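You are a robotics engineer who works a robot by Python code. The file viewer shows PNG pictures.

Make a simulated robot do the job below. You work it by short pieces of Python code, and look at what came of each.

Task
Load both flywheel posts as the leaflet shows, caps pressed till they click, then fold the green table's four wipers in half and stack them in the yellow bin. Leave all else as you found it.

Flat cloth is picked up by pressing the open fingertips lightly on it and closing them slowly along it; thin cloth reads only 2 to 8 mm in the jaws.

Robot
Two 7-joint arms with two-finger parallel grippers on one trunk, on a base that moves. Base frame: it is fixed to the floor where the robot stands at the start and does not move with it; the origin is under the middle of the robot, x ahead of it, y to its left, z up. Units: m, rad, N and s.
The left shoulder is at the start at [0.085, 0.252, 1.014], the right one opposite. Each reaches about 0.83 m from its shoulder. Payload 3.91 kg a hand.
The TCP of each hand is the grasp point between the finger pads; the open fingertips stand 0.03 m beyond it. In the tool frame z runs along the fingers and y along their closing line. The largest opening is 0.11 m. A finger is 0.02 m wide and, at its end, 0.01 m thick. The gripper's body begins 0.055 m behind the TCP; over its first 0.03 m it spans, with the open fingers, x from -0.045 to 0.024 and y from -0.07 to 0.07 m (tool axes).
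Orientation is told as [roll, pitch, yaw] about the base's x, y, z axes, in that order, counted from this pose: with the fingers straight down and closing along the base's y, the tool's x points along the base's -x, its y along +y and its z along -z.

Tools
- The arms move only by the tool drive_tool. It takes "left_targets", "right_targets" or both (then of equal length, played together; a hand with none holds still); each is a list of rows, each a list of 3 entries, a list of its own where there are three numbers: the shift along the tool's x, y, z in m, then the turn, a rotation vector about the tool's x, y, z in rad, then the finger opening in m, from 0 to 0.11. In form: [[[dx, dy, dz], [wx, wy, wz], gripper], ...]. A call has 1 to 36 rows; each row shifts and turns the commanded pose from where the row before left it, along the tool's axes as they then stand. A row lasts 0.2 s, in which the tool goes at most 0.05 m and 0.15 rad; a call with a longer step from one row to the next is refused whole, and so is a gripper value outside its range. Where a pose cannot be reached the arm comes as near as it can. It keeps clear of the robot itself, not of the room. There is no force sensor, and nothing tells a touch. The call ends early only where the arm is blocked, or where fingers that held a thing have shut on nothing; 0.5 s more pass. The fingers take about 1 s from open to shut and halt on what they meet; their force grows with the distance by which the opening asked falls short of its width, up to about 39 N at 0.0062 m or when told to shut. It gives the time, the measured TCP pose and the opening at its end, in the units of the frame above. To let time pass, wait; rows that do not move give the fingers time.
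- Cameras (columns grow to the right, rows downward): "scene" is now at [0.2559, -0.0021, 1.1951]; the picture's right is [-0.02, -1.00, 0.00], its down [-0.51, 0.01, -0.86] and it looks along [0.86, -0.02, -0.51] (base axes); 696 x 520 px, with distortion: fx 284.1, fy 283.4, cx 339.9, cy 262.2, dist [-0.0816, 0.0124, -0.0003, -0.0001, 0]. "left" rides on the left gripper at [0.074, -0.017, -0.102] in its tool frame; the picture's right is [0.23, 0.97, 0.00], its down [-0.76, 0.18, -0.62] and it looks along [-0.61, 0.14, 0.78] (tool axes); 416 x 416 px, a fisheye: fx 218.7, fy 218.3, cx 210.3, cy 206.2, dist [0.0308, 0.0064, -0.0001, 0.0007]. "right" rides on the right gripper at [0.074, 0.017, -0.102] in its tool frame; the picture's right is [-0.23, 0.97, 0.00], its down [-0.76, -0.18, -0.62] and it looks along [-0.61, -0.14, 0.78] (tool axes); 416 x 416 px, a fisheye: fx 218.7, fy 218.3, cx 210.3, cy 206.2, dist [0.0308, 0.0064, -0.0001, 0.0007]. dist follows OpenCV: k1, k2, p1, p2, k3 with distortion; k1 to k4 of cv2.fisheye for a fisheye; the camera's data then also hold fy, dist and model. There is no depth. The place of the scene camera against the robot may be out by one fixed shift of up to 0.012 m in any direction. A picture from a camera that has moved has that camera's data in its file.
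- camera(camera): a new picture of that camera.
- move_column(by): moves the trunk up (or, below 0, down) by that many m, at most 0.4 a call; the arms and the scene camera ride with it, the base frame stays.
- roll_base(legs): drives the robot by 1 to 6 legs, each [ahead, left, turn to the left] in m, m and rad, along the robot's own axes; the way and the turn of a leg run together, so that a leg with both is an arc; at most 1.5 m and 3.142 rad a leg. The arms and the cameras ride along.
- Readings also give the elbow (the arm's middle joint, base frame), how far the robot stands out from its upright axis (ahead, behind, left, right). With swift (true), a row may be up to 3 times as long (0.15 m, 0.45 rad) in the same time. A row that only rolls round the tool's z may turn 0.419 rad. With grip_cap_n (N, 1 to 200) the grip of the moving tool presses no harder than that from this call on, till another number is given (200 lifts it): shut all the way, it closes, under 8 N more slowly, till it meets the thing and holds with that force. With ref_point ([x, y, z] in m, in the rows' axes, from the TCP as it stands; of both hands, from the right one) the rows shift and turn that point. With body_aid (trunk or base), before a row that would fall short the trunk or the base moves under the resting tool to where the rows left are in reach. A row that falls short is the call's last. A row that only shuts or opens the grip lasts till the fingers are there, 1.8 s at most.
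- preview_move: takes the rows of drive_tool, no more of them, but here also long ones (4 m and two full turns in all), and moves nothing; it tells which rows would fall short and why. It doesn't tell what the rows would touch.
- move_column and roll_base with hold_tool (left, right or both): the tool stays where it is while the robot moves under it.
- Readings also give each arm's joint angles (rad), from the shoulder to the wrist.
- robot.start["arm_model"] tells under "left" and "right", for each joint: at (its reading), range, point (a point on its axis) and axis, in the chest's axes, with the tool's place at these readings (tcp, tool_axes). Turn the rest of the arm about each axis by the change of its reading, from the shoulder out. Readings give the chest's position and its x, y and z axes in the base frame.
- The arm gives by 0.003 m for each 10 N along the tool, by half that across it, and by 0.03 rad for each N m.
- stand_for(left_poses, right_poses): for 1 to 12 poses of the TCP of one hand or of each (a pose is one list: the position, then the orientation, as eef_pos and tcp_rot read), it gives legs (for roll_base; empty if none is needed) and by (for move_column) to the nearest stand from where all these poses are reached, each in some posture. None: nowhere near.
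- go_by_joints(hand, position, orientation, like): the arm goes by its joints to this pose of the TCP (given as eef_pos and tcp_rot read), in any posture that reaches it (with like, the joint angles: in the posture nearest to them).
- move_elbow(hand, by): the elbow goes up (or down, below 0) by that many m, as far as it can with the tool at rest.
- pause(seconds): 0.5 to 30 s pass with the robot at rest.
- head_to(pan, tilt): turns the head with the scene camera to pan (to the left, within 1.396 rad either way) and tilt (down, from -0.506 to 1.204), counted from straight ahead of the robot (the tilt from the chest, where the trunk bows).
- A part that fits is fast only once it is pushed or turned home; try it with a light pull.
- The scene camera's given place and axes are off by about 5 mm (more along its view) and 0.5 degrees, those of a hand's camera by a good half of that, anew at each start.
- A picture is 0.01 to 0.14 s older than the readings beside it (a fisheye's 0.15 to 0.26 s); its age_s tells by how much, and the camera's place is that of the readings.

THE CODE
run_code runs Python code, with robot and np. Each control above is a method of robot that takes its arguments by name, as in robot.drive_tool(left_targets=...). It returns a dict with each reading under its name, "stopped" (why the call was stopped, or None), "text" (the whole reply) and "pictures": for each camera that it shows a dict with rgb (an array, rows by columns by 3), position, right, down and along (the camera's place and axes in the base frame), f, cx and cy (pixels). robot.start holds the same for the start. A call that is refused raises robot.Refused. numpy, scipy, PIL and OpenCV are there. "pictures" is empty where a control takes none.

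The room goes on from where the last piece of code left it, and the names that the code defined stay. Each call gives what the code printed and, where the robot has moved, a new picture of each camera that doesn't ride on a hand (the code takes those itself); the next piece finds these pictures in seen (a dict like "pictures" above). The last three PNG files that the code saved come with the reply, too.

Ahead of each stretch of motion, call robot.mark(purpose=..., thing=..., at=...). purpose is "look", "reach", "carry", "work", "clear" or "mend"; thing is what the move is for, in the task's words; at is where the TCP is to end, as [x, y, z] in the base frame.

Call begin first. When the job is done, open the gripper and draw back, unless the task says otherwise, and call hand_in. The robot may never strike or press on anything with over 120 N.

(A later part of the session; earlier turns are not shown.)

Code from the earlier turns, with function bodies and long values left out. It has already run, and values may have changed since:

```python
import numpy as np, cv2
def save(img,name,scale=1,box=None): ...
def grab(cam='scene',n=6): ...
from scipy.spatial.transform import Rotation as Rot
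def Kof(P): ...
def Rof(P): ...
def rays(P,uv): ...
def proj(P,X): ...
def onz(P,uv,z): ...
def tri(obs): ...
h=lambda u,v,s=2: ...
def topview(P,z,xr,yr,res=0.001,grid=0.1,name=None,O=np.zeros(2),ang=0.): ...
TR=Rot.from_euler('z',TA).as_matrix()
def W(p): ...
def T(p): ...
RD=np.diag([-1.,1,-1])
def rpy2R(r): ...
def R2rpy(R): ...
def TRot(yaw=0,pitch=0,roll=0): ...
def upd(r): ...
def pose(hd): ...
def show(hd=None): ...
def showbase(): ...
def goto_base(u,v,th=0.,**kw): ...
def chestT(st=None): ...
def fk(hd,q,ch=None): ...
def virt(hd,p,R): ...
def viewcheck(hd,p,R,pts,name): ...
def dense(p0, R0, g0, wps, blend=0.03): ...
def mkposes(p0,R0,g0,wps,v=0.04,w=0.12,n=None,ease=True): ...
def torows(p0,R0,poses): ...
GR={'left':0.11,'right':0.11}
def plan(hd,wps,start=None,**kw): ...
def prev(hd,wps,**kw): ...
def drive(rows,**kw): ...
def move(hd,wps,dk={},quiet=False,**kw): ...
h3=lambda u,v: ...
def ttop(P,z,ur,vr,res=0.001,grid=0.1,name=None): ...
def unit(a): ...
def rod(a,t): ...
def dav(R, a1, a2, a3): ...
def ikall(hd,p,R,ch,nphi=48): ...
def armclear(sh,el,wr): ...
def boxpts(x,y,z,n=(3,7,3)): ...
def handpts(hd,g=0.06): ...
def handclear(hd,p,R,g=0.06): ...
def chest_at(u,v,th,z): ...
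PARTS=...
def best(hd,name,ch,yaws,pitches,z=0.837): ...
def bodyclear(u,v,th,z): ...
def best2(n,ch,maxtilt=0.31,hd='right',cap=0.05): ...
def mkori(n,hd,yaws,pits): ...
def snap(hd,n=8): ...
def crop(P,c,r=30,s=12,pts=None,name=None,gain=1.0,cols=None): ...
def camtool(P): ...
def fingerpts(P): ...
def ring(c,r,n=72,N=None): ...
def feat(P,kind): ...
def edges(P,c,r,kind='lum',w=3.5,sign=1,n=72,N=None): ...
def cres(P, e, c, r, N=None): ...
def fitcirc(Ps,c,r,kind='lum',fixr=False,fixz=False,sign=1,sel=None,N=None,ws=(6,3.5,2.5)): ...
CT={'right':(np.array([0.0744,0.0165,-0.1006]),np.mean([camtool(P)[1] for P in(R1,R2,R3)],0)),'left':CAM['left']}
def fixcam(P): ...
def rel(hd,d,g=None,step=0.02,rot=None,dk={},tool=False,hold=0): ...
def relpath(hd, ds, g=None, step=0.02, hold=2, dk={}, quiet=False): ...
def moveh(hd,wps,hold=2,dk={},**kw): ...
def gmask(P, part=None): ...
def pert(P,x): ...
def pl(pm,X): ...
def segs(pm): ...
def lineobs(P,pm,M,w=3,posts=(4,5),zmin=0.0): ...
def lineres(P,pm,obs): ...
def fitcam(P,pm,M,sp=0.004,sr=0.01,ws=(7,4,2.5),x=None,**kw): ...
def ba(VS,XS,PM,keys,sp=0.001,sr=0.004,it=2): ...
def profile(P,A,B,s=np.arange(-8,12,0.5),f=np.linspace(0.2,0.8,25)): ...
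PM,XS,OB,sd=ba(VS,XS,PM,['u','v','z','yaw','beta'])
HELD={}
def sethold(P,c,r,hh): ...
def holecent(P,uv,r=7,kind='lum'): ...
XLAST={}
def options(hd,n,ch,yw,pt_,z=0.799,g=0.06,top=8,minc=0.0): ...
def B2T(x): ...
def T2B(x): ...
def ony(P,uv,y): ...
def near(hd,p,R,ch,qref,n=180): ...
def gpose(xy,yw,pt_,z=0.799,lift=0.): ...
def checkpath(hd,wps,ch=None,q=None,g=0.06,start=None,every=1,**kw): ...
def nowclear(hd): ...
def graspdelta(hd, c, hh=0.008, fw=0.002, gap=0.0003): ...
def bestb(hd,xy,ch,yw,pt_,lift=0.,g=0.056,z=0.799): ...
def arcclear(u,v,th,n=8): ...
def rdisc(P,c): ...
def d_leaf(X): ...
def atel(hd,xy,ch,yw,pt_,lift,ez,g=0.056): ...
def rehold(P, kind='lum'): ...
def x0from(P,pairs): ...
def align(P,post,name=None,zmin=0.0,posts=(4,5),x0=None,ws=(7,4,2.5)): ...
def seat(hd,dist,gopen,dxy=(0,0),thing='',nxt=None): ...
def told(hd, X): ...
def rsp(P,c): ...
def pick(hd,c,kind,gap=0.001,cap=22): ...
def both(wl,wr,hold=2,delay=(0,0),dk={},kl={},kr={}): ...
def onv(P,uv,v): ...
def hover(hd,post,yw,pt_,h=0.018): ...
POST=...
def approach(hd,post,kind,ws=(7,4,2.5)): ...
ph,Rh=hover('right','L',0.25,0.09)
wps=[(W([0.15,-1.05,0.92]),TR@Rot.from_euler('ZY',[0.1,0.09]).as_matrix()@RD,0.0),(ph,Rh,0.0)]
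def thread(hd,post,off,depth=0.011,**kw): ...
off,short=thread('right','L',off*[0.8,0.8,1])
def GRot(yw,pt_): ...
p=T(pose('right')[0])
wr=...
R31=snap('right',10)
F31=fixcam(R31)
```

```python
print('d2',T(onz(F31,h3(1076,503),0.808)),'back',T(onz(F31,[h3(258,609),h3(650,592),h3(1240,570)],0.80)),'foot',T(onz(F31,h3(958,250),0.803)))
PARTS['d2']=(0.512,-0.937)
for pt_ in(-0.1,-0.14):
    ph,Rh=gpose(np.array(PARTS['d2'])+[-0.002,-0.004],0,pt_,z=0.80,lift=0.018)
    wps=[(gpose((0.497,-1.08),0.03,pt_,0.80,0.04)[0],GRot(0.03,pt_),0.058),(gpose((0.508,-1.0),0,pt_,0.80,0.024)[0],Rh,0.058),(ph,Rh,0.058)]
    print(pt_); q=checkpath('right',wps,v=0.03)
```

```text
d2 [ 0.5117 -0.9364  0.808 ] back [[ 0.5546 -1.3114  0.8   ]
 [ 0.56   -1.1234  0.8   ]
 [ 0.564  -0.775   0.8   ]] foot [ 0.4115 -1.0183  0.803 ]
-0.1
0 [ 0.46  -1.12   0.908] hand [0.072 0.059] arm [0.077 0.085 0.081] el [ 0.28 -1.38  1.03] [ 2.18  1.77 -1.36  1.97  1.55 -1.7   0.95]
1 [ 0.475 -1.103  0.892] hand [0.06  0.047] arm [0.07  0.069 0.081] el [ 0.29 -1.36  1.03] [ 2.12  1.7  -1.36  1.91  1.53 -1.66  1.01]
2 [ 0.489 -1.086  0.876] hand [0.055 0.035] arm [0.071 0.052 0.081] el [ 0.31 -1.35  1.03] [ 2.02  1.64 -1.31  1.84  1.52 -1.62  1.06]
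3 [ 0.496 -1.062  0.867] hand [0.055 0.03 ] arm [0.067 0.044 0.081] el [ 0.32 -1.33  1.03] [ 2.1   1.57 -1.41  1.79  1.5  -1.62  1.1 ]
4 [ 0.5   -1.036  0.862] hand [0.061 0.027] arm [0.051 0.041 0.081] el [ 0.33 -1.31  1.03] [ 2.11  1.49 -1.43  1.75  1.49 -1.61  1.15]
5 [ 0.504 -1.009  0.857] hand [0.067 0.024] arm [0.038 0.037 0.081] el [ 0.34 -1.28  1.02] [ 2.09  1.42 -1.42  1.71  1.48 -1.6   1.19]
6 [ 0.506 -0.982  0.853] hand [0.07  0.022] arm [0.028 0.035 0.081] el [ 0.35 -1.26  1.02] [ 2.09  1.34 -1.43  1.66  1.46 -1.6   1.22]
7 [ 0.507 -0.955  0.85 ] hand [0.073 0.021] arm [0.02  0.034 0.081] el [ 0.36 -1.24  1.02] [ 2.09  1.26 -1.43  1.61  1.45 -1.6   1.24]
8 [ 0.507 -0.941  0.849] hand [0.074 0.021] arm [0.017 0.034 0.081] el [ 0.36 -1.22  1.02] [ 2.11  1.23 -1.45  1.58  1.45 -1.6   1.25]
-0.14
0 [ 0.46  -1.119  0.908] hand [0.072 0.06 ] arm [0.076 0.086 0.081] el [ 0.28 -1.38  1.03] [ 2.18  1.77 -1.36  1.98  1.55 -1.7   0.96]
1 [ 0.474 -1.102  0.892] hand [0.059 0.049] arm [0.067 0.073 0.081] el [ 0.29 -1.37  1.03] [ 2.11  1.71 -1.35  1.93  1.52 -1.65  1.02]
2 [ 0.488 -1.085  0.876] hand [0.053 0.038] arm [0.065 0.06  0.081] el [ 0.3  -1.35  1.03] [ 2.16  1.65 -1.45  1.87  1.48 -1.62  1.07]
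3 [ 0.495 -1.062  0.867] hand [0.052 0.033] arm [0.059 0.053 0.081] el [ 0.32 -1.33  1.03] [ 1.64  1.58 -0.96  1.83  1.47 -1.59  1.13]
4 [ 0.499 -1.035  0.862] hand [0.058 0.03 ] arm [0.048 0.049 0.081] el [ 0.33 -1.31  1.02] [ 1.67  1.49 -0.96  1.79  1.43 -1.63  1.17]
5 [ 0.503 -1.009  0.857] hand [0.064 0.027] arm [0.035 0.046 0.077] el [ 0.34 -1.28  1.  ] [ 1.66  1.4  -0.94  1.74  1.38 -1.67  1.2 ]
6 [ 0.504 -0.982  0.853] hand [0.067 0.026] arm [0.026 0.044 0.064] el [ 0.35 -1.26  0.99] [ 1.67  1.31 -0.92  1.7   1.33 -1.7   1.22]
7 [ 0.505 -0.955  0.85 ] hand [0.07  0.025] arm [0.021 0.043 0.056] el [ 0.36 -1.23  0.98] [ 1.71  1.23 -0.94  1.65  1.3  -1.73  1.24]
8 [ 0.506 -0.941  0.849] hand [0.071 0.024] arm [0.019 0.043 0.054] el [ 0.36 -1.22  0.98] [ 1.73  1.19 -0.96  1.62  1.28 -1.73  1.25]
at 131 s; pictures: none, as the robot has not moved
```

```python
pt_=-0.11
ph,Rh=gpose(np.array(PARTS['d2'])+[-0.002,-0.004],0,pt_,z=0.80,lift=0.018)
wps=[(gpose((0.497,-1.08),0.03,pt_,0.80,0.04)[0],GRot(0.03,pt_),0.058),(gpose((0.508,-1.0),0,pt_,0.80,0.024)[0],Rh,0.058),(ph,Rh,0.058)]
moveh('right',wps,v=0.03); nowclear('right')
F32=fixcam(snap('right',10)); c=W([*PARTS['d2'],0.807]); a=fitcirc([F32],c,rdisc(F32,c),fixr=True); print('d2',T(a[0]),a[2],graspdelta('right',a[0])); save(F32['rgb'],'r.png',2)
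if a[2]<0.25 and np.abs(graspdelta('right',a[0])[:2]).max()<0.01:
    F33=pick('right',a[0],'disc'); nowclear('right')
```

```text
right T [ 0.5065 -0.9414  0.8489] rpy [ 0.    -0.112  0.003] open 0.0581 elbow [ 0.3638 -1.2247  1.0188] q [2.091, 1.23, -1.435, 1.592, 1.44, -1.599, 1.257]
clear arm [0.016 0.037 0.081] hand [0.073 0.022]
d2 [ 0.5109 -0.9376  0.8063] 0.108132553608044 [ 0.0031  0.0039 -0.0195]
right T [ 0.5099 -0.9369  0.8302] rpy [ 0.    -0.112  0.003] open 0.0581 elbow [ 0.3653 -1.2201  1.014 ] q [2.054, 1.215, -1.442, 1.569, 1.424, -1.557, 1.253]
before grip [ 0.5107 -0.9371  0.8061] 0.11 left to go [-0.0005 -0.0002 -0.0003]
right T [ 0.5098 -0.9369  0.8303] rpy [ 0.    -0.112  0.003] open 0.0413 elbow [ 0.3653 -1.2201  1.014 ] q [2.054, 1.215, -1.442, 1.569, 1.424, -1.557, 1.253]
gripped [ 0.5111 -0.9373  0.8057] 0.11
held top centre in tool [ 0.0014 -0.0004  0.0246] px [[210.4918 176.9313]]
[210.4171 176.8187]
clear arm [0.024 0.033 0.081] hand [0.085 0.018]
at 136 s; pictures: scene, r.png, a.png
```

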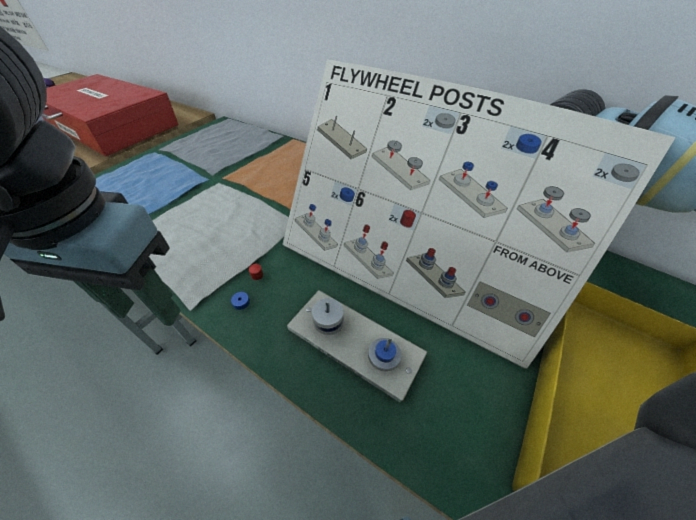

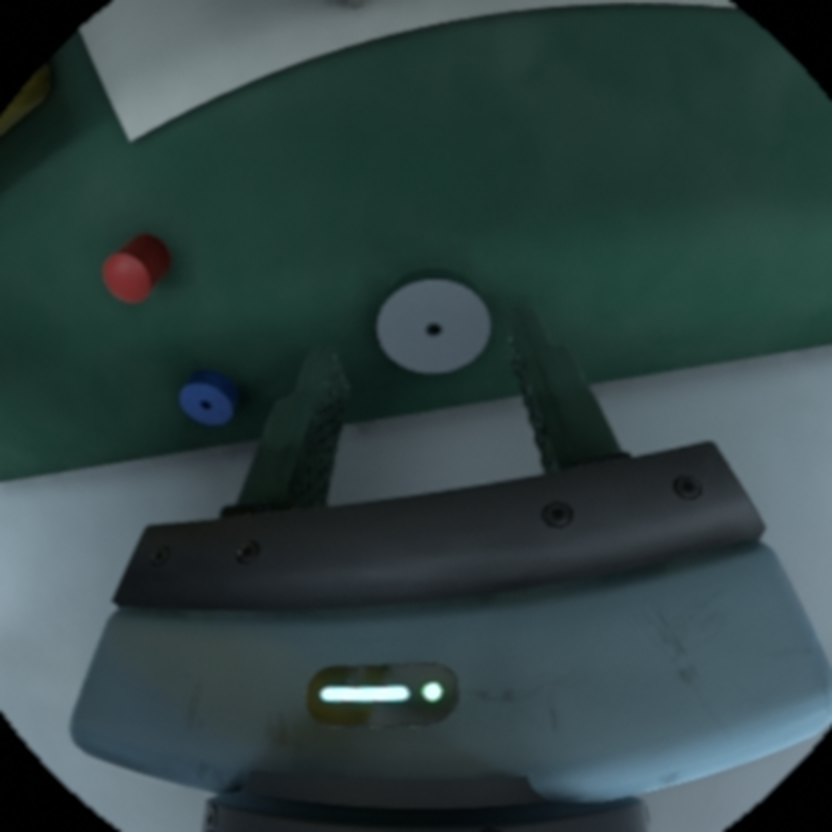

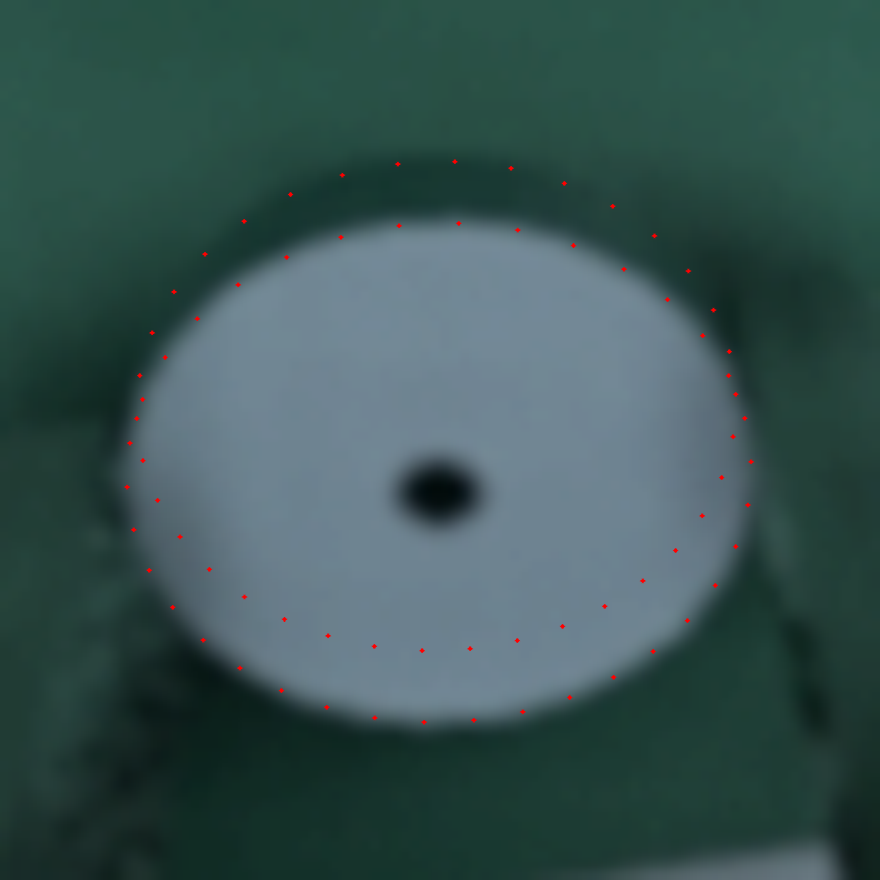

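```python
robot.mark(purpose='carry',thing='flywheel disc to the right post',at=W([0.125,-0.855,0.86]).tolist())
wps=[(W([0.507,-0.945,0.847]),GRot(0,-0.11),0.0,0.02),(W([0.504,-1.0,0.86]),None,0.0),(W([0.492,-1.08,0.878]),GRot(0.05,-0.11),0.0),(W([0.448,-1.13,0.918]),GRot(0.35,-0.11),0.0)]
moveh('right',wps,v=0.035,hold=0); nowclear('right')
r=goto_base(-0.33,-0.85,0.35); show('right')
ph,Rh=hover('right','R',0.2,-0.11); print(T(ph))
wps=[(W([0.15,-1.05,0.92]),GRot(0.05,-0.11),0.0),(ph,Rh,0.0)]
moveh('right',wps)
off=approach('right','R','lum')
```

```text
right T [ 0.4474 -1.1301  0.9182] rpy [-0.002 -0.104  0.349] open 0.0413 elbow [ 0.2686 -1.3901  1.0319] q [2.182, 1.808, -1.325, 1.997, 1.602, -1.731, 0.744]
clear arm [0.087 0.093 0.08 ] hand [0.068 0.059]
stopped None
base [-0.3264 -0.8499  0.    ] 0.357 chest [-0.2676 -0.8312  1.0367] [ 0.6615  0.494  -0.5643] [-0.286, 0.228] [0.49, 0.32, 0.48, 0.64]
right T [ 0.195  -1.2575  0.9178] rpy [ 0.    -0.108 -0.196] open 0.0413 elbow [-0.0932 -1.3868  1.0318] q [2.182, 1.81, -1.325, 1.998, 1.6, -1.728, 0.745]
[ 0.1232 -0.8543  0.9096]
right T [ 0.123  -0.8537  0.9094] rpy [ 0.002 -0.11   0.201] open 0.0413 elbow [ 0.1566 -1.1573  1.0431] q [2.21, 0.744, -1.368, 2.21, 1.621, -1.742, 1.627]
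hole shift [ 0.0766 -0.0468]
x [-0.0044  0.004  -0.0028 -0.0024 -0.0213  0.0286] n [40, 20, 17, 20, 0, 0] res 0.138 | tip-bottom mm [  0.4   -0.22 -16.55] up [-0.018  0.006  1.   ]
right T [ 0.1228 -0.8544  0.8963] rpy [ 0.002 -0.11   0.202] open 0.0413 elbow [ 0.1561 -1.1583  1.035 ] q [2.183, 0.75, -1.384, 2.222, 1.588, -1.726, 1.627]
hole shift [ 0.0606 -0.0437]
x [-0.0039  0.0063 -0.0016 -0.0102 -0.018   0.0274] n [40, 20, 9, 20, 0, 0] res 0.101 | tip-bottom mm [ 0.09 -0.75 -4.18] up [-0.012  0.013  1.   ]
at 145 s; pictures: scene, b.png
```

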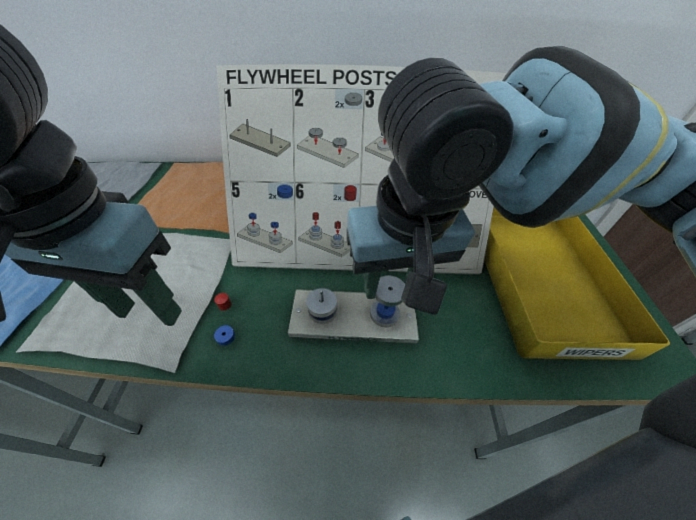

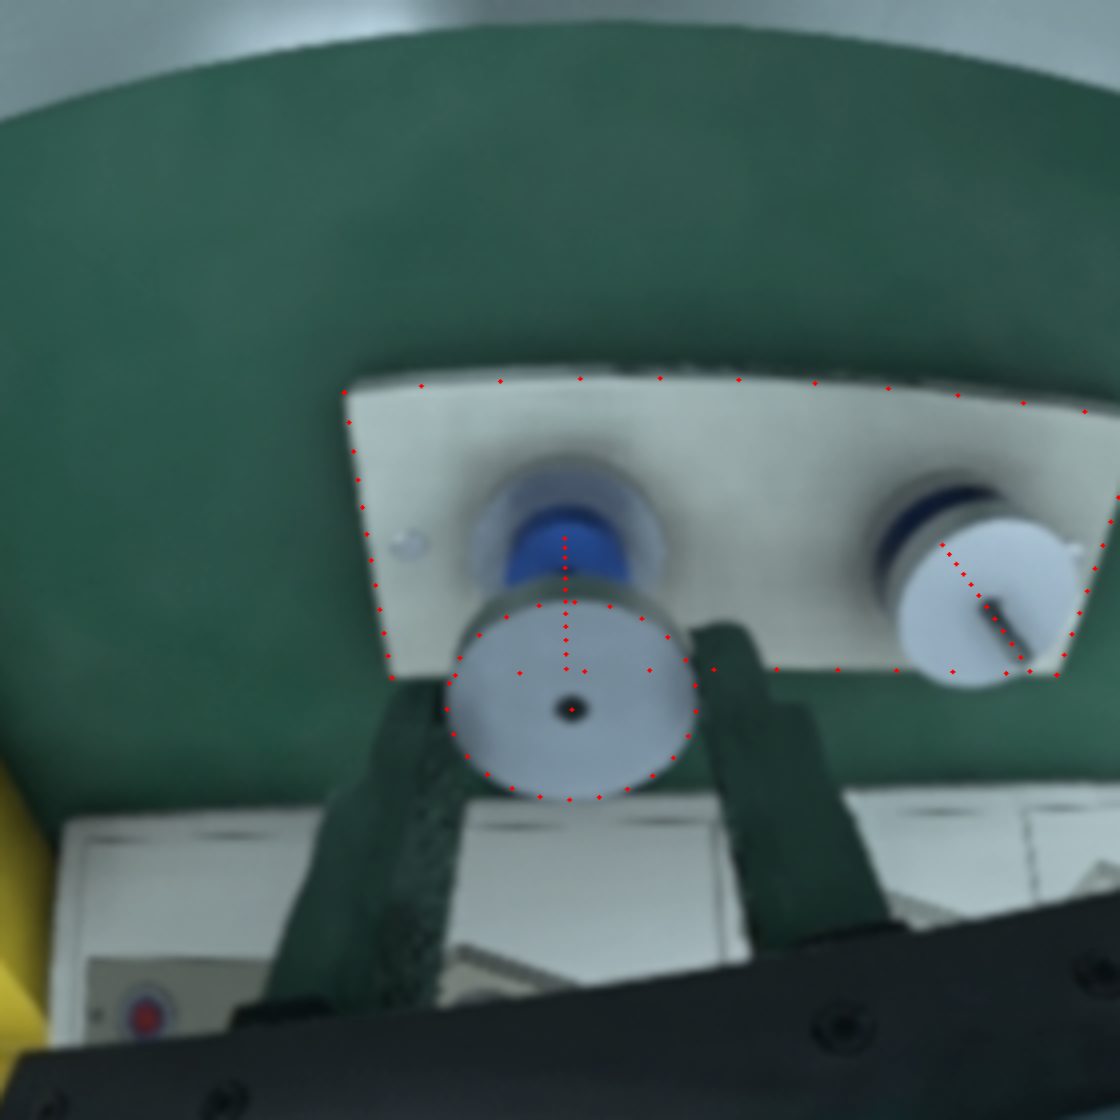

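```python
off,short=thread('right','R',np.array([0.0001,-0.0005,off[2]]))
```

```text
right T [ 0.1229 -0.855   0.8806] rpy [ 0.002 -0.111  0.2  ] open 0.0413 elbow [ 0.1555 -1.1602  1.027 ] q [2.154, 0.756, -1.403, 2.231, 1.548, -1.709, 1.627]
x [-0.0031  0.0042 -0.0002 -0.0005 -0.0153  0.0311] n [40, 20, 5, 17, 0, 0] res 0.116 | tip-bottom mm [-0.13  0.43 10.12] up [-0.013  0.003  1.   ]
short mm -0.5
at 146 s; pictures: scene, a.png
```

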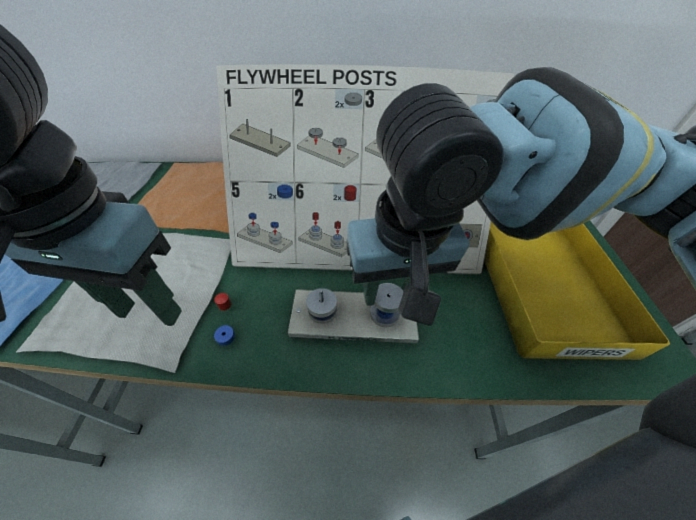

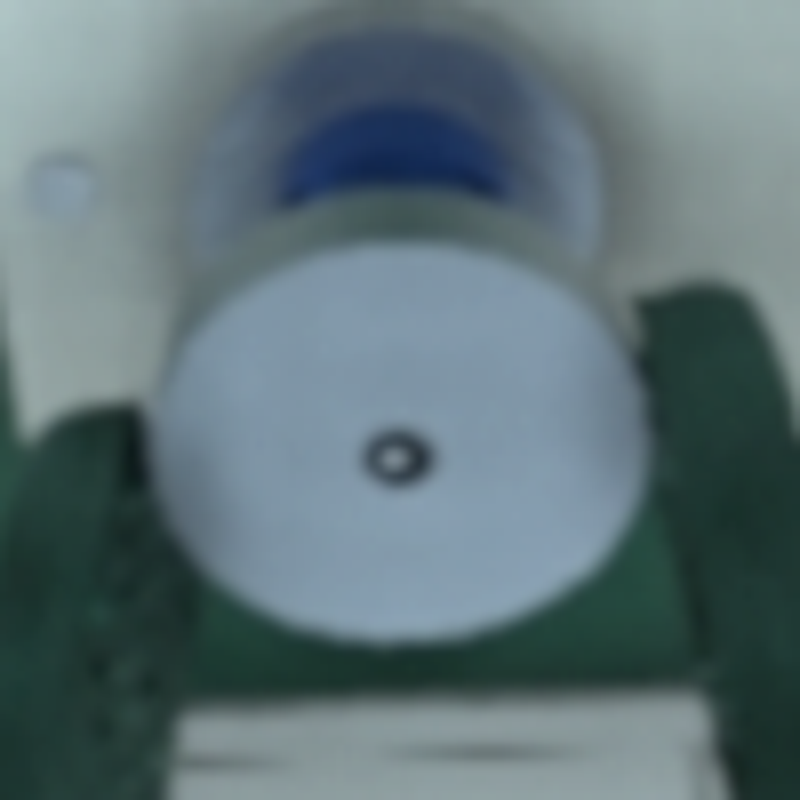

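```python
seat('right',0.020,0.058,(0,0.0002),'flywheel disc on the right post')
p=T(pose('right')[0])
spfT=(0.076,-0.625)
robot.mark(purpose='reach',thing='blue spacer at the front',at=W([*spfT,0.83]).tolist())
wr=[(W([p[0],p[1],0.905]),None,0.058,0.03),(W([0.135,-0.92,0.922]),GRot(0.15,-0.12),0.055),(W([0.16,-1.05,0.925]),GRot(-0.1,-0.18),0.05),(W([0.20,-1.265,0.912]),GRot(-0.45,-0.25),0.046)]
wl=[(W([*spfT,0.872]),TRot(-0.1),0.046,0.025)]
both(wl,wr,delay=(6,0))
L11=snap('left',10); G11=fixcam(L11); save(L11['rgb'],'l.png',2)
c=W([*spfT,0.808]); print(proj(G11,c)*2)
a=fitcirc([G11],c,rsp(G11,c),'blue',fixr=True,ws=(10,6,3.5,2.5)); print(T(a[0]),a[2],graspdelta('left',a[0],0.0095))
```

```text
right T [ 0.1229 -0.8549  0.8614] rpy [ 0.002 -0.111  0.2  ] open 0.0413 elbow [ 0.1553 -1.1613  1.016 ] q [2.115, 0.761, -1.426, 2.239, 1.496, -1.686, 1.628]
left T [ 0.0759 -0.6256  0.8715] rpy [-0.003  0.    -0.098] open 0.0468 elbow [-0.0924 -0.3679  1.033 ] q [2.185, 0.452, -1.478, 1.902, -1.525, 1.658, -2.149]
right T [ 0.2007 -1.2656  0.9137] rpy [ 0.002 -0.25  -0.449] open 0.0452 elbow [-0.1076 -1.3895  1.0339] q [2.154, 1.854, -1.326, 2.073, 1.471, -1.639, 1.016]
[[423.1316 302.4824]]
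[ 0.0734 -0.6307  0.8072] 0.11080366774106547 [-0.0025 -0.005  -0.0435]
at 151 s; pictures: scene, l.png
```

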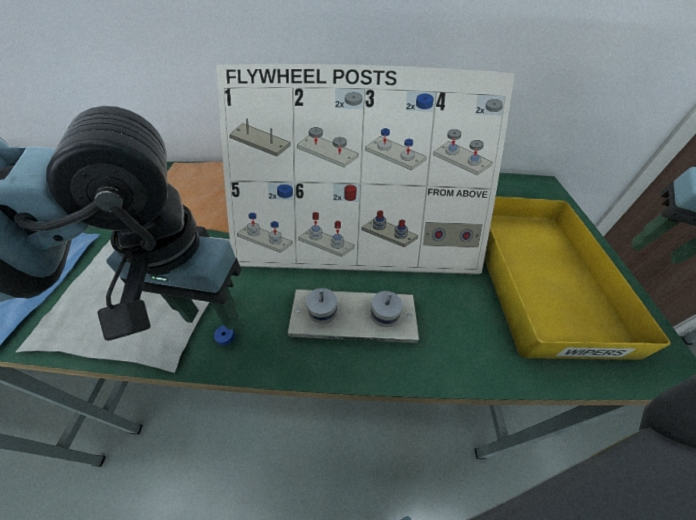

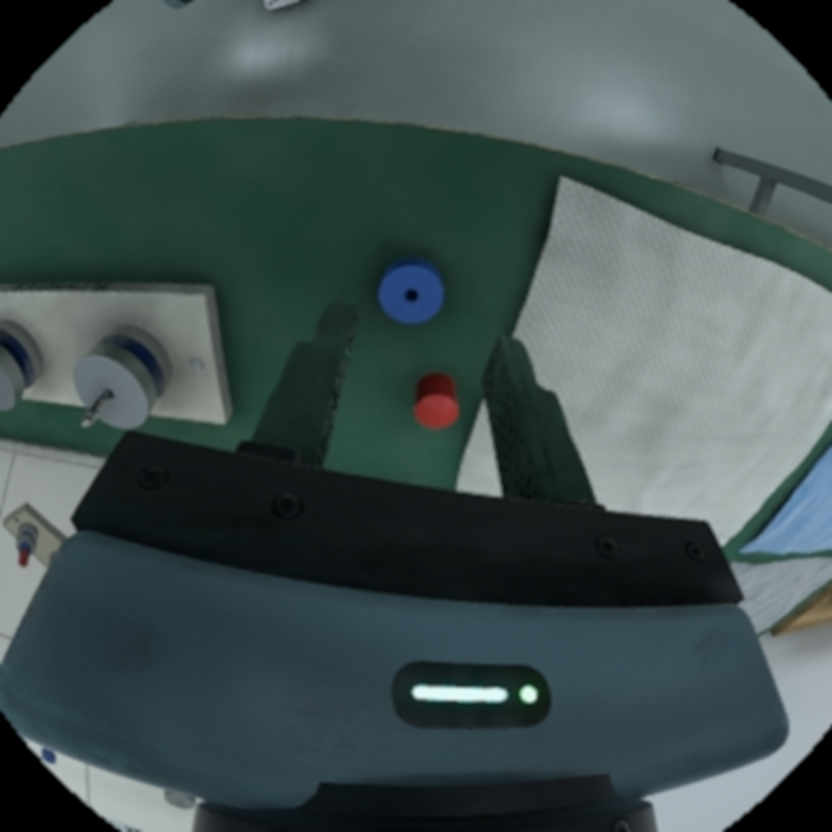

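```python
def stackmask(Q,M):
    M=M.astype(np.uint8); S=np.zeros_like(M)
    for s in(-1,1):
        c=pl(PM,[0,s*0.045,0])[0]
        for r_,z0,z1 in((0.022,0.0,0.03),(0.014,0.03,0.041),(0.011 if CAPPED.get(s) else 0.003,0.04,0.064 if CAPPED.get(s) else 0.053)):
            uv=proj(Q,np.r_[ring(c+[0,0,z0],r_,24),ring(c+[0,0,z1],r_,24)]); cv2.fillConvexPoly(S,cv2.convexHull(np.round(uv).astype(np.int32)),1)
    return (M|cv2.dilate(S,np.ones((7,7),np.uint8)))>0
CAPPED={}
def align(P,post,name=None,zmin=0.0,posts=(),x0=None,ws=(7,4,2.5)):
    F=fixcam(P); H=HELD[P['hd']]; c=F['position']+Rof(F)@H['hc']
    M=stackmask(pert(F,x0),gmask(F,(c,H['r'],H['hh'])))
    x,obs,m=fitcam(F,PM,M,sp=0.02,sr=0.008,x=x0,zmin=zmin,posts=posts,ws=ws); Q=pert(F,x); XLAST[P['hd']]=x
    c=Q['position']+Rof(Q)@H['hc']; up=Rof(Q)@H['up']; bot=c-up*H['hh']
    tip=pl(PM,[0,PM['d']*(1 if post=='L' else -1),PM['H']])[0]; off=(tip-bot)@TR
    print('x',x,'n',[len(o) for o in obs],'res %.3f'%m,'| tip-bottom mm',np.round(off*1000,2),'up',np.round(up@TR,3))
    if name:
        pts=np.concatenate([proj(Q,A+(B-A)*np.linspace(0,1,12)[:,None]) for A,B in segs(PM)]+[proj(Q,ring(c,H['r'],24)),proj(Q,c)])
        crop(Q,(208,140),140,4,pts,name,gain=1.2)
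    return off,Q
def pick(hd,c,kind,gap=0.001,cap=22):
    r_=dict(disc=0.021,sp=0.013)[kind]; hh=dict(disc=0.008,sp=0.0097)[kind]; ft='lum' if kind=='disc' else 'blue'; rf=rdisc if kind=='disc' else rsp
    d=graspdelta(hd,c,hh,gap=gap); low=min(0.016,-d[2]*0.6)
    relpath(hd,[[d[0],d[1],d[2]+low,0.018],[0,0,-low,0.008]],hold=2)
    F=fixcam(snap(hd,8)); a=fitcirc([F],c,rf(F,c),ft,fixr=True); e=graspdelta(hd,a[0],hh,gap=gap); print('before grip',T(a[0]),round(a[2],2),'left to go',e); z0=a[0][2]
    if not(a[2]<0.3) or np.abs(e).max()>0.005: save(F['rgb'],'a.png',2); print('NOT GRIPPED'); return None
    e[2]=min(e[2],0.0); dt=pose(hd)[1].T@(TR@e)
    rows=([[dt.tolist(),[0,0,0],GR[hd]]] if np.linalg.norm(e)>0.002 else [])+[[[0,0,0],[0,0,0],0.0]]
    drive({hd:rows},grip_cap_n=cap); show(hd)
    F=fixcam(snap(hd,12)); a=fitcirc([F],a[0],rf(F,a[0]),ft,fixr=True); print('gripped',T(a[0]),round(a[2],2))
    px=holecent(F,proj(F,a[0])[0],kind=ft); c=onz(F,px,(2*z0+a[0][2])/3); sethold(F,c,r_,hh); HELD[hd]['px']=px
    crop(F,(211,172),44,10,proj(F,np.r_[ring(c,r_,36),ring(c-[0,0,hh],r_,36)]),'a.png',gain=1.6)
    return F
G12=pick('left',a[0],'sp')
if G12 is not None:
    ph,Rh=hover('left','L',-0.15,0.0); print(T(ph)); p=T(pose('left')[0])
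    robot.mark(purpose='carry',thing='blue spacer to the left post',at=(ph-[0,0,0.04]).tolist())
    moveh('left',[(W([p[0]+0.003,p[1]-0.008,0.868]),None,0.0,0.03),(W([0.10,-0.70,0.908]),None,0.0),(ph,Rh,0.0)])
    off=approach('left','L','blue')
```

```text
left T [ 0.0729 -0.6303  0.8293] rpy [-0.003  0.    -0.098] open 0.0468 elbow [-0.0918 -0.3688  1.0088] q [2.115, 0.447, -1.527, 1.918, -1.609, 1.602, -2.135]
before grip [ 0.0738 -0.6305  0.8071] 0.11 left to go [ 0.0009 -0.0001 -0.0009]
left T [ 0.0729 -0.6302  0.8294] rpy [-0.003  0.    -0.098] open 0.025 elbow [-0.0918 -0.3688  1.0088] q [2.115, 0.447, -1.527, 1.918, -1.609, 1.604, -2.135]
gripped [ 0.0743 -0.63    0.8067] 0.15
held top centre in tool [-0.0011  0.0003  0.0224] px [[210.8318 178.0072]]
[ 0.1183 -0.7642  0.9091]
left T [ 0.1182 -0.7645  0.9087] rpy [ 0.004 -0.002 -0.152] open 0.025 elbow [-0.0233 -0.4935  1.0591] q [2.264, 0.019, -1.454, 1.559, -1.484, 1.693, -2.105]
hole shift [-0.0136 -0.0313]
x [-0.0002  0.0042 -0.0007  0.0076 -0.0095  0.0147] n [40, 18, 7, 19, 0, 0] res 0.089 | tip-bottom mm [  0.02   0.78 -17.51] up [-0.014 -0.011  1.   ]
left T [ 0.1182 -0.7636  0.8935] rpy [ 0.004 -0.002 -0.152] open 0.025 elbow [-0.0239 -0.4915  1.0509] q [2.241, 0.023, -1.471, 1.571, -1.504, 1.674, -2.103]
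hole shift [-0.0375  0.0147]
x [-0.0006  0.0053 -0.0009  0.0031 -0.0117  0.0144] n [40, 17, 7, 12, 0, 0] res 0.127 | tip-bottom mm [ 0.04 -0.53 -2.18] up [-0.015 -0.006  1.   ]
at 156 s; pictures: scene, a.png, b.png
```

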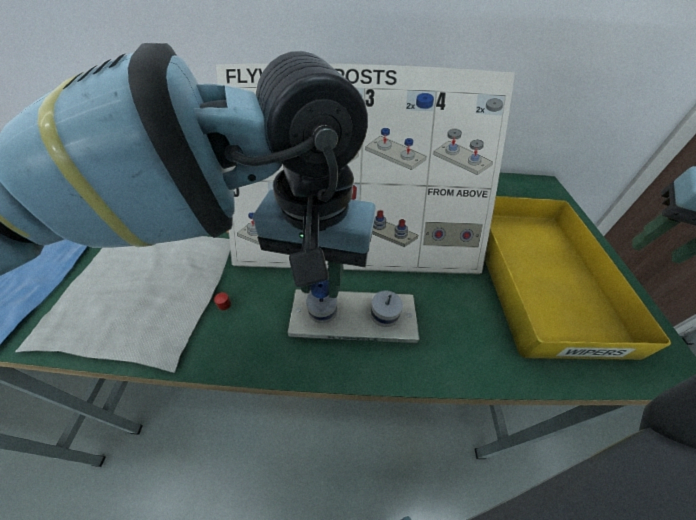

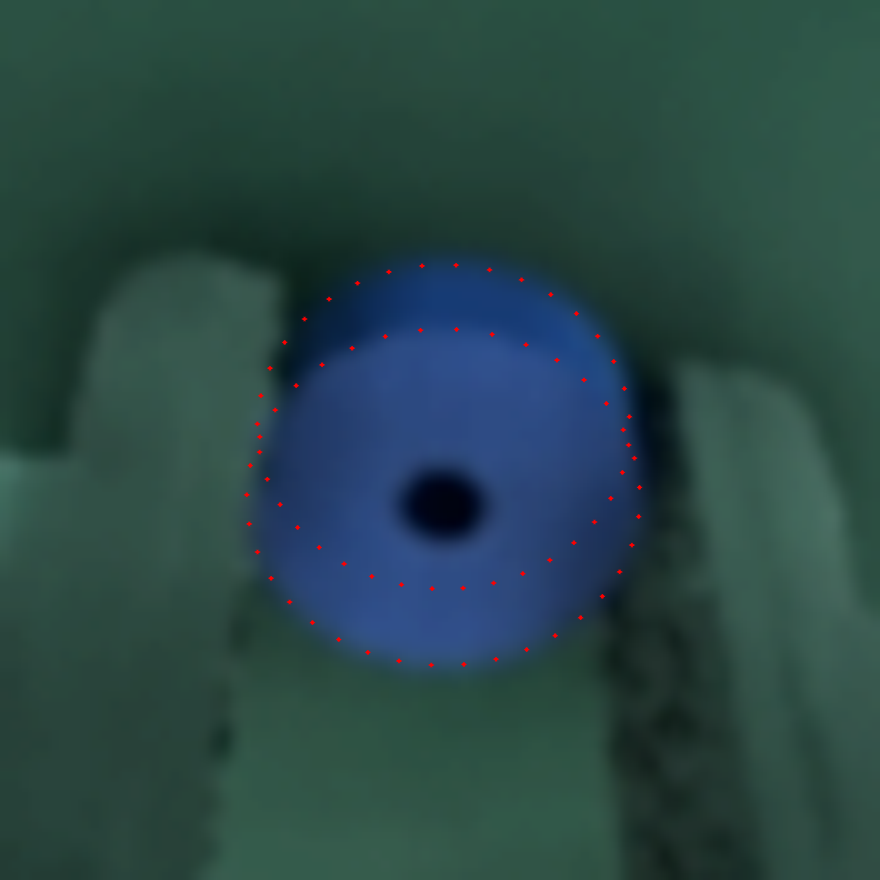

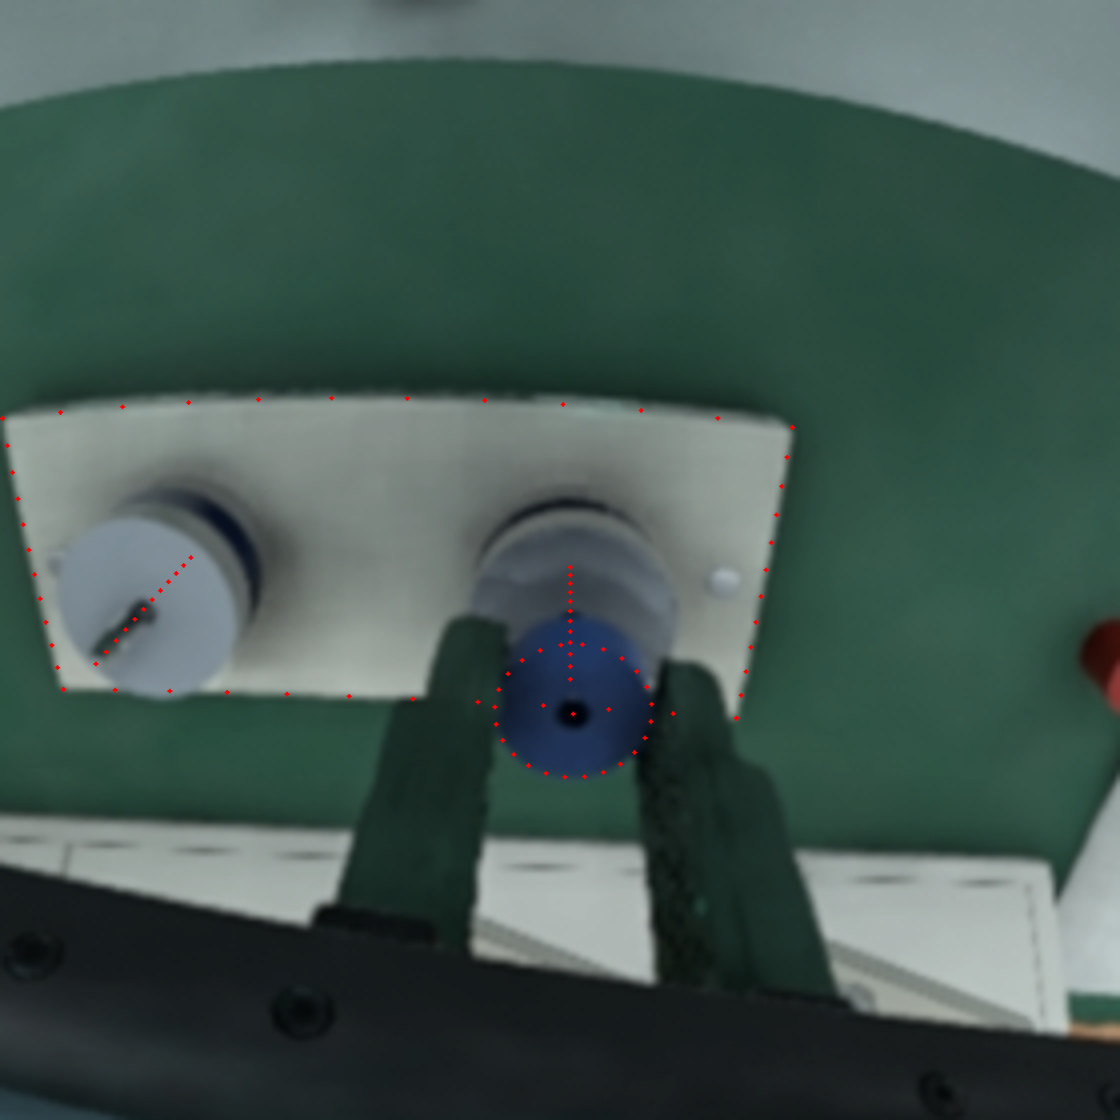

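```python
off,short=thread('left','L',np.array([0.0,-0.0003,off[2]]),depth=0.012)
```

```text
left T [ 0.1181 -0.7642  0.879 ] rpy [ 0.004 -0.002 -0.152] open 0.025 elbow [-0.0228 -0.4915  1.0429] q [2.218, 0.024, -1.491, 1.576, -1.527, 1.655, -2.1]
x [-0.0015  0.005   0.0002  0.004  -0.0169  0.0125] n [40, 18, 7, 10, 0, 0] res 0.119 | tip-bottom mm [ 0.29  0.18 10.84] up [-0.02  -0.006  1.   ]
short mm -0.3
at 157 s; pictures: scene, a.png
```

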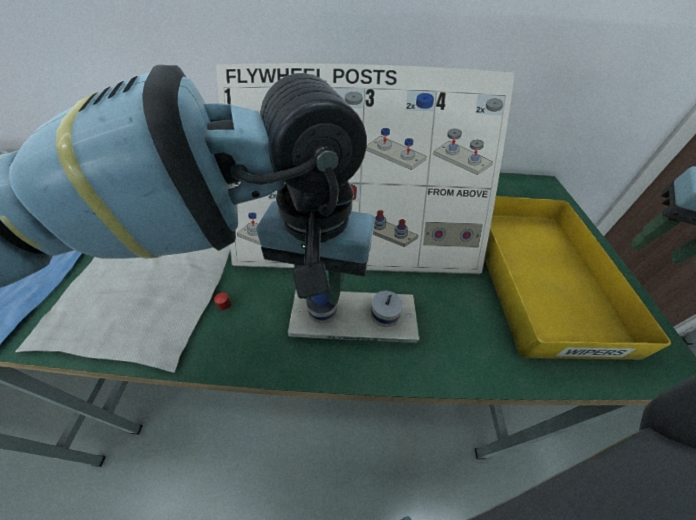

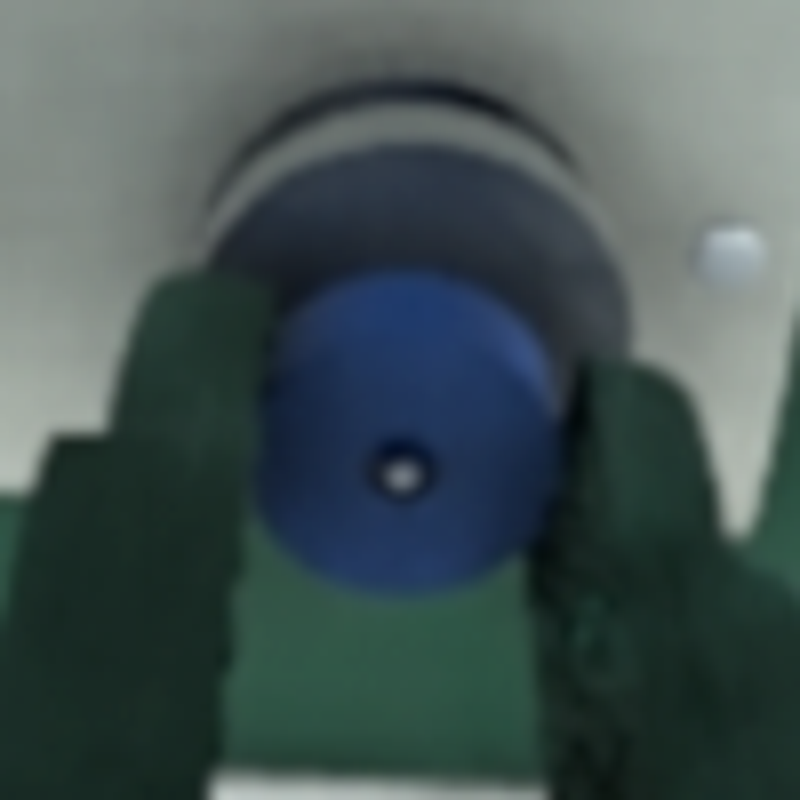

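```python
seat('left',0.010,0.044,(0,0),'blue spacer on the left post')
p=T(pose('left')[0])
moveh('left',[(W([p[0],p[1],0.905]),None,0.044,0.03),(W([0.10,-0.71,0.925]),None,0.042),(W([0.07,-0.60,0.93]),TRot(-0.1),0.04)],hold=0)
L13=snap('left',8)
robot.mark(purpose='reach',thing='blue spacer behind the leaflet',at=W([0.517,-1.045,0.83]).tolist())
r=goto_base(-0.216,-1.065,0.9); show('right'); nowclear('right')
R34=snap('right',10); F34=fixcam(R34); save(R34['rgb'],'r.png',3); save(L13['rgb'],'l.png',2)
print(proj(F34,W([[0.523,-1.045,0.808],[0.4105,-1.018,0.804],[0.452,-1.038,0.82]]))*3)
```

```text
left T [ 0.1181 -0.7637  0.8697] rpy [ 0.004 -0.002 -0.152] open 0.025 elbow [-0.0225 -0.4906  1.038 ] q [2.204, 0.026, -1.503, 1.581, -1.541, 1.641, -2.1]
left T [ 0.0703 -0.5994  0.9299] rpy [-0.007  0.002 -0.105] open 0.041 elbow [-0.1071 -0.3532  1.0579] q [2.258, 0.51, -1.386, 1.892, -1.419, 1.756, -2.206]
stopped None
base [-0.2169 -1.0665  0.    ] 0.9139999999999999 chest [-0.1763 -1.0145  1.0367] [ 0.3035  0.7678 -0.5643] [-0.286, 0.228] [0.52, 0.32, 0.45, 0.64]
right T [ 0.4508 -1.1382  0.9137] rpy [ 0.    -0.251  0.106] open 0.0452 elbow [ 0.254  -1.4054  1.034 ] q [2.154, 1.854, -1.326, 2.077, 1.47, -1.641, 1.018]
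clear arm [0.083 0.118 0.08 ] hand [0.071 0.079]
[[874.6178 480.2748]
 [991.5684 197.3094]
 [936.1278 336.2312]]
at 164 s; pictures: scene, r.png, l.png
```

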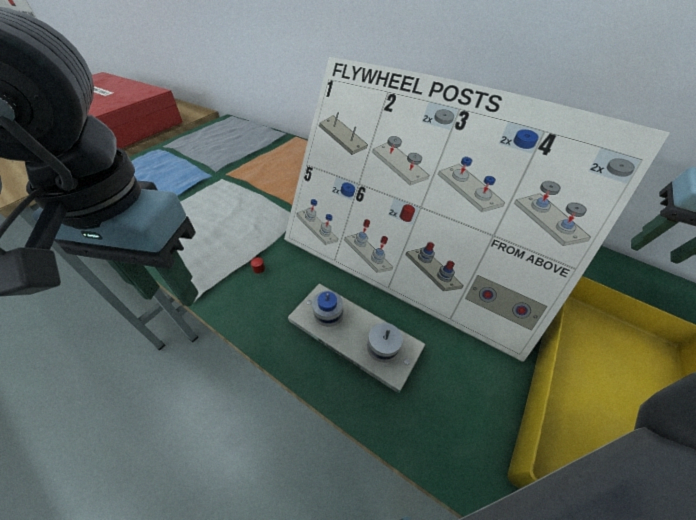

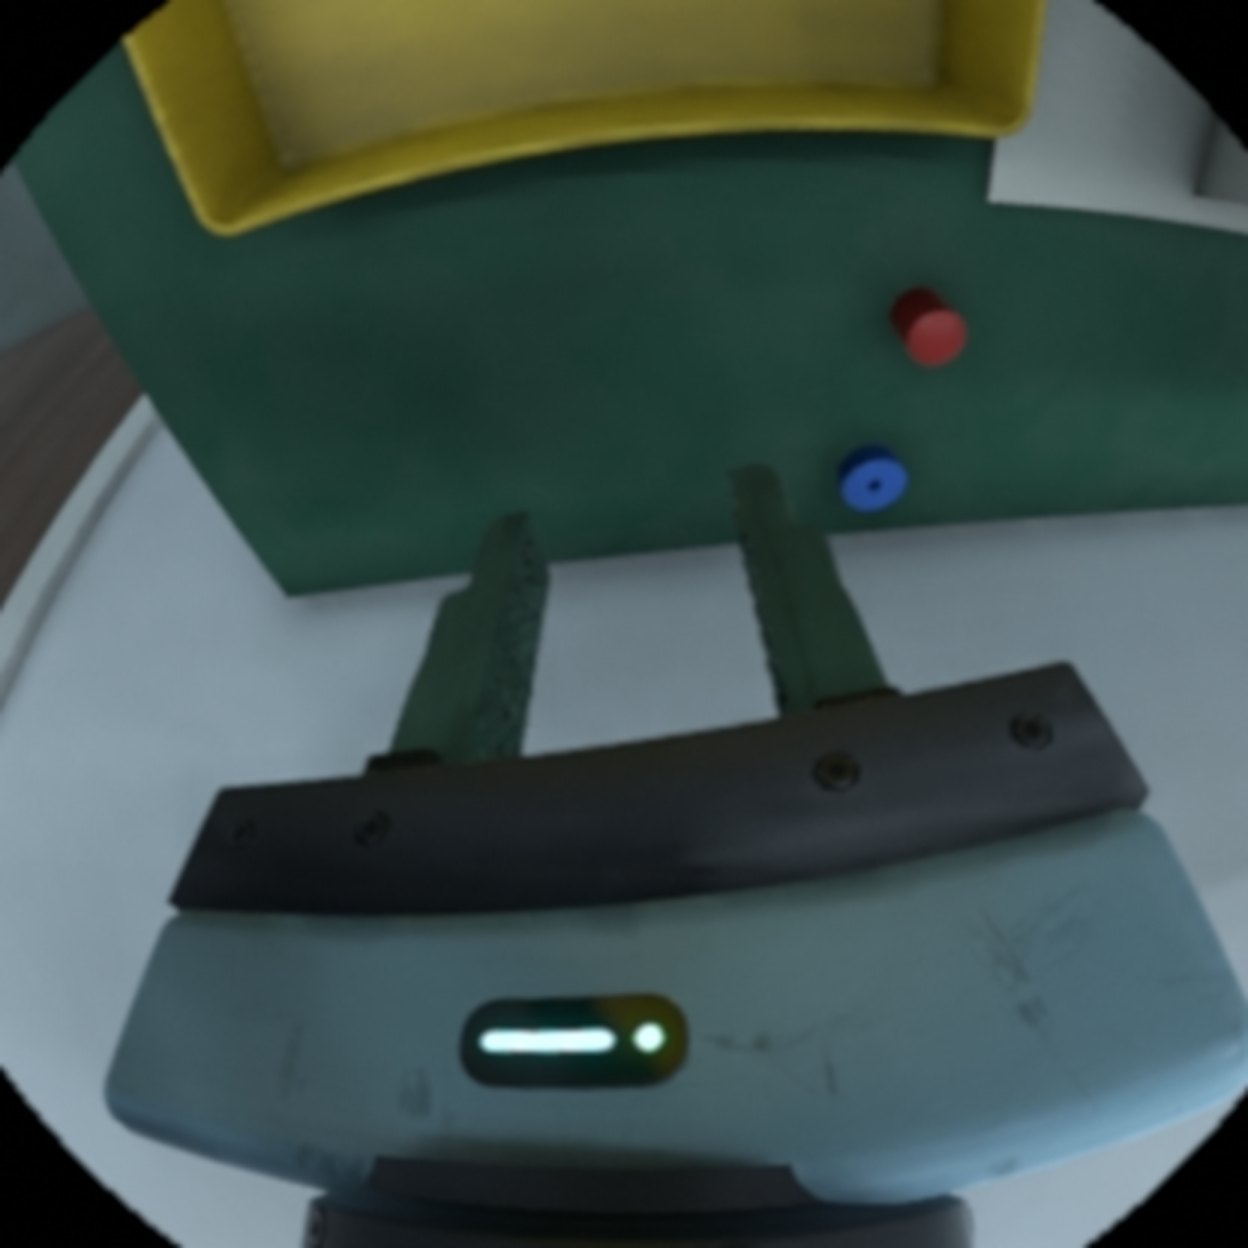

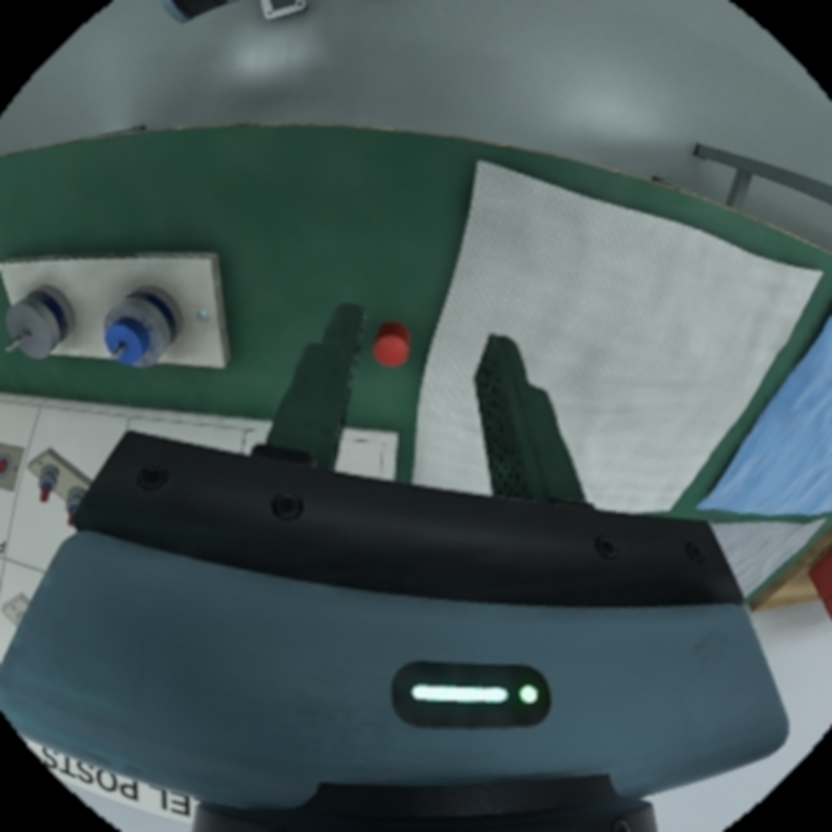

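```python
c=onz(F34,h3(874,485),0.808); print(T(c)); PARTS['sp_r']=tuple(T(c)[:2])
ph,Rh=gpose(np.array(PARTS['sp_r'])+[-0.006,-0.003],0.0,-0.28,z=0.799,lift=0.022)
wps=[(ph,Rh,0.046)]
checkpath('right',wps,v=0.03,every=2)
moveh('right',wps,v=0.03); nowclear('right')
F35=fixcam(snap('right',10)); a=fitcirc([F35],c,rsp(F35,c),'blue',fixr=True); print('sp',T(a[0]),a[2],graspdelta('right',a[0],0.0097)); save(F35['rgb'],'r.png',2)
if a[2]<0.25 and np.abs(graspdelta('right',a[0])[:2]).max()<0.013:
    F36=pick('right',a[0],'sp',gap=0.0005); nowclear('right')
```

```text
[ 0.5249 -1.0454  0.808 ]
0 [ 0.457 -1.129  0.908] hand [0.07  0.074] arm [0.075 0.113 0.08 ] el [ 0.26 -1.4   1.03] [ 2.13  1.82 -1.33  2.06  1.45 -1.62  1.04]
2 [ 0.481 -1.093  0.883] hand [0.051 0.054] arm [0.049 0.091 0.08 ] el [ 0.29 -1.37  1.03] [ 2.06  1.7  -1.35  1.97  1.39 -1.56  1.13]
4 [ 0.505 -1.057  0.859] hand [0.06  0.033] arm [0.047 0.069 0.08 ] el [ 0.32 -1.33  1.03] [ 1.17  1.57 -0.53  1.86  1.33 -1.51  1.2 ]
right T [ 0.5109 -1.0481  0.8527] rpy [-0.007 -0.279  0.001] open 0.0452 elbow [ 0.3222 -1.323   1.0251] q [2.018, 1.536, -1.384, 1.829, 1.311, -1.513, 1.211]
clear arm [0.05  0.063 0.08 ] hand [0.069 0.028]
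sp [ 0.5238 -1.0456  0.8084] 0.13409209919120407 [ 0.0066  0.0027 -0.0223]
right T [ 0.5176 -1.0457  0.8311] rpy [-0.007 -0.281  0.003] open 0.0452 elbow [ 0.3243 -1.3198  1.0209] q [1.977, 1.52, -1.405, 1.799, 1.29, -1.452, 1.213]
before grip [ 0.524  -1.0462  0.8084] 0.19 left to go [ 0.0001 -0.0003 -0.0006]
right T [ 0.5176 -1.0459  0.8312] rpy [-0.002 -0.276  0.   ] open 0.0246 elbow [ 0.3244 -1.3197  1.022 ] q [1.976, 1.522, -1.403, 1.798, 1.297, -1.449, 1.211]
gripped [ 0.5241 -1.0462  0.8084] 0.24
held top centre in tool [-0.0002 -0.0004  0.0237] px [[211.0482 179.596 ]]
clear arm [0.061 0.056 0.08 ] hand [0.086 0.021]
at 168 s; pictures: scene, r.png, a.png
```

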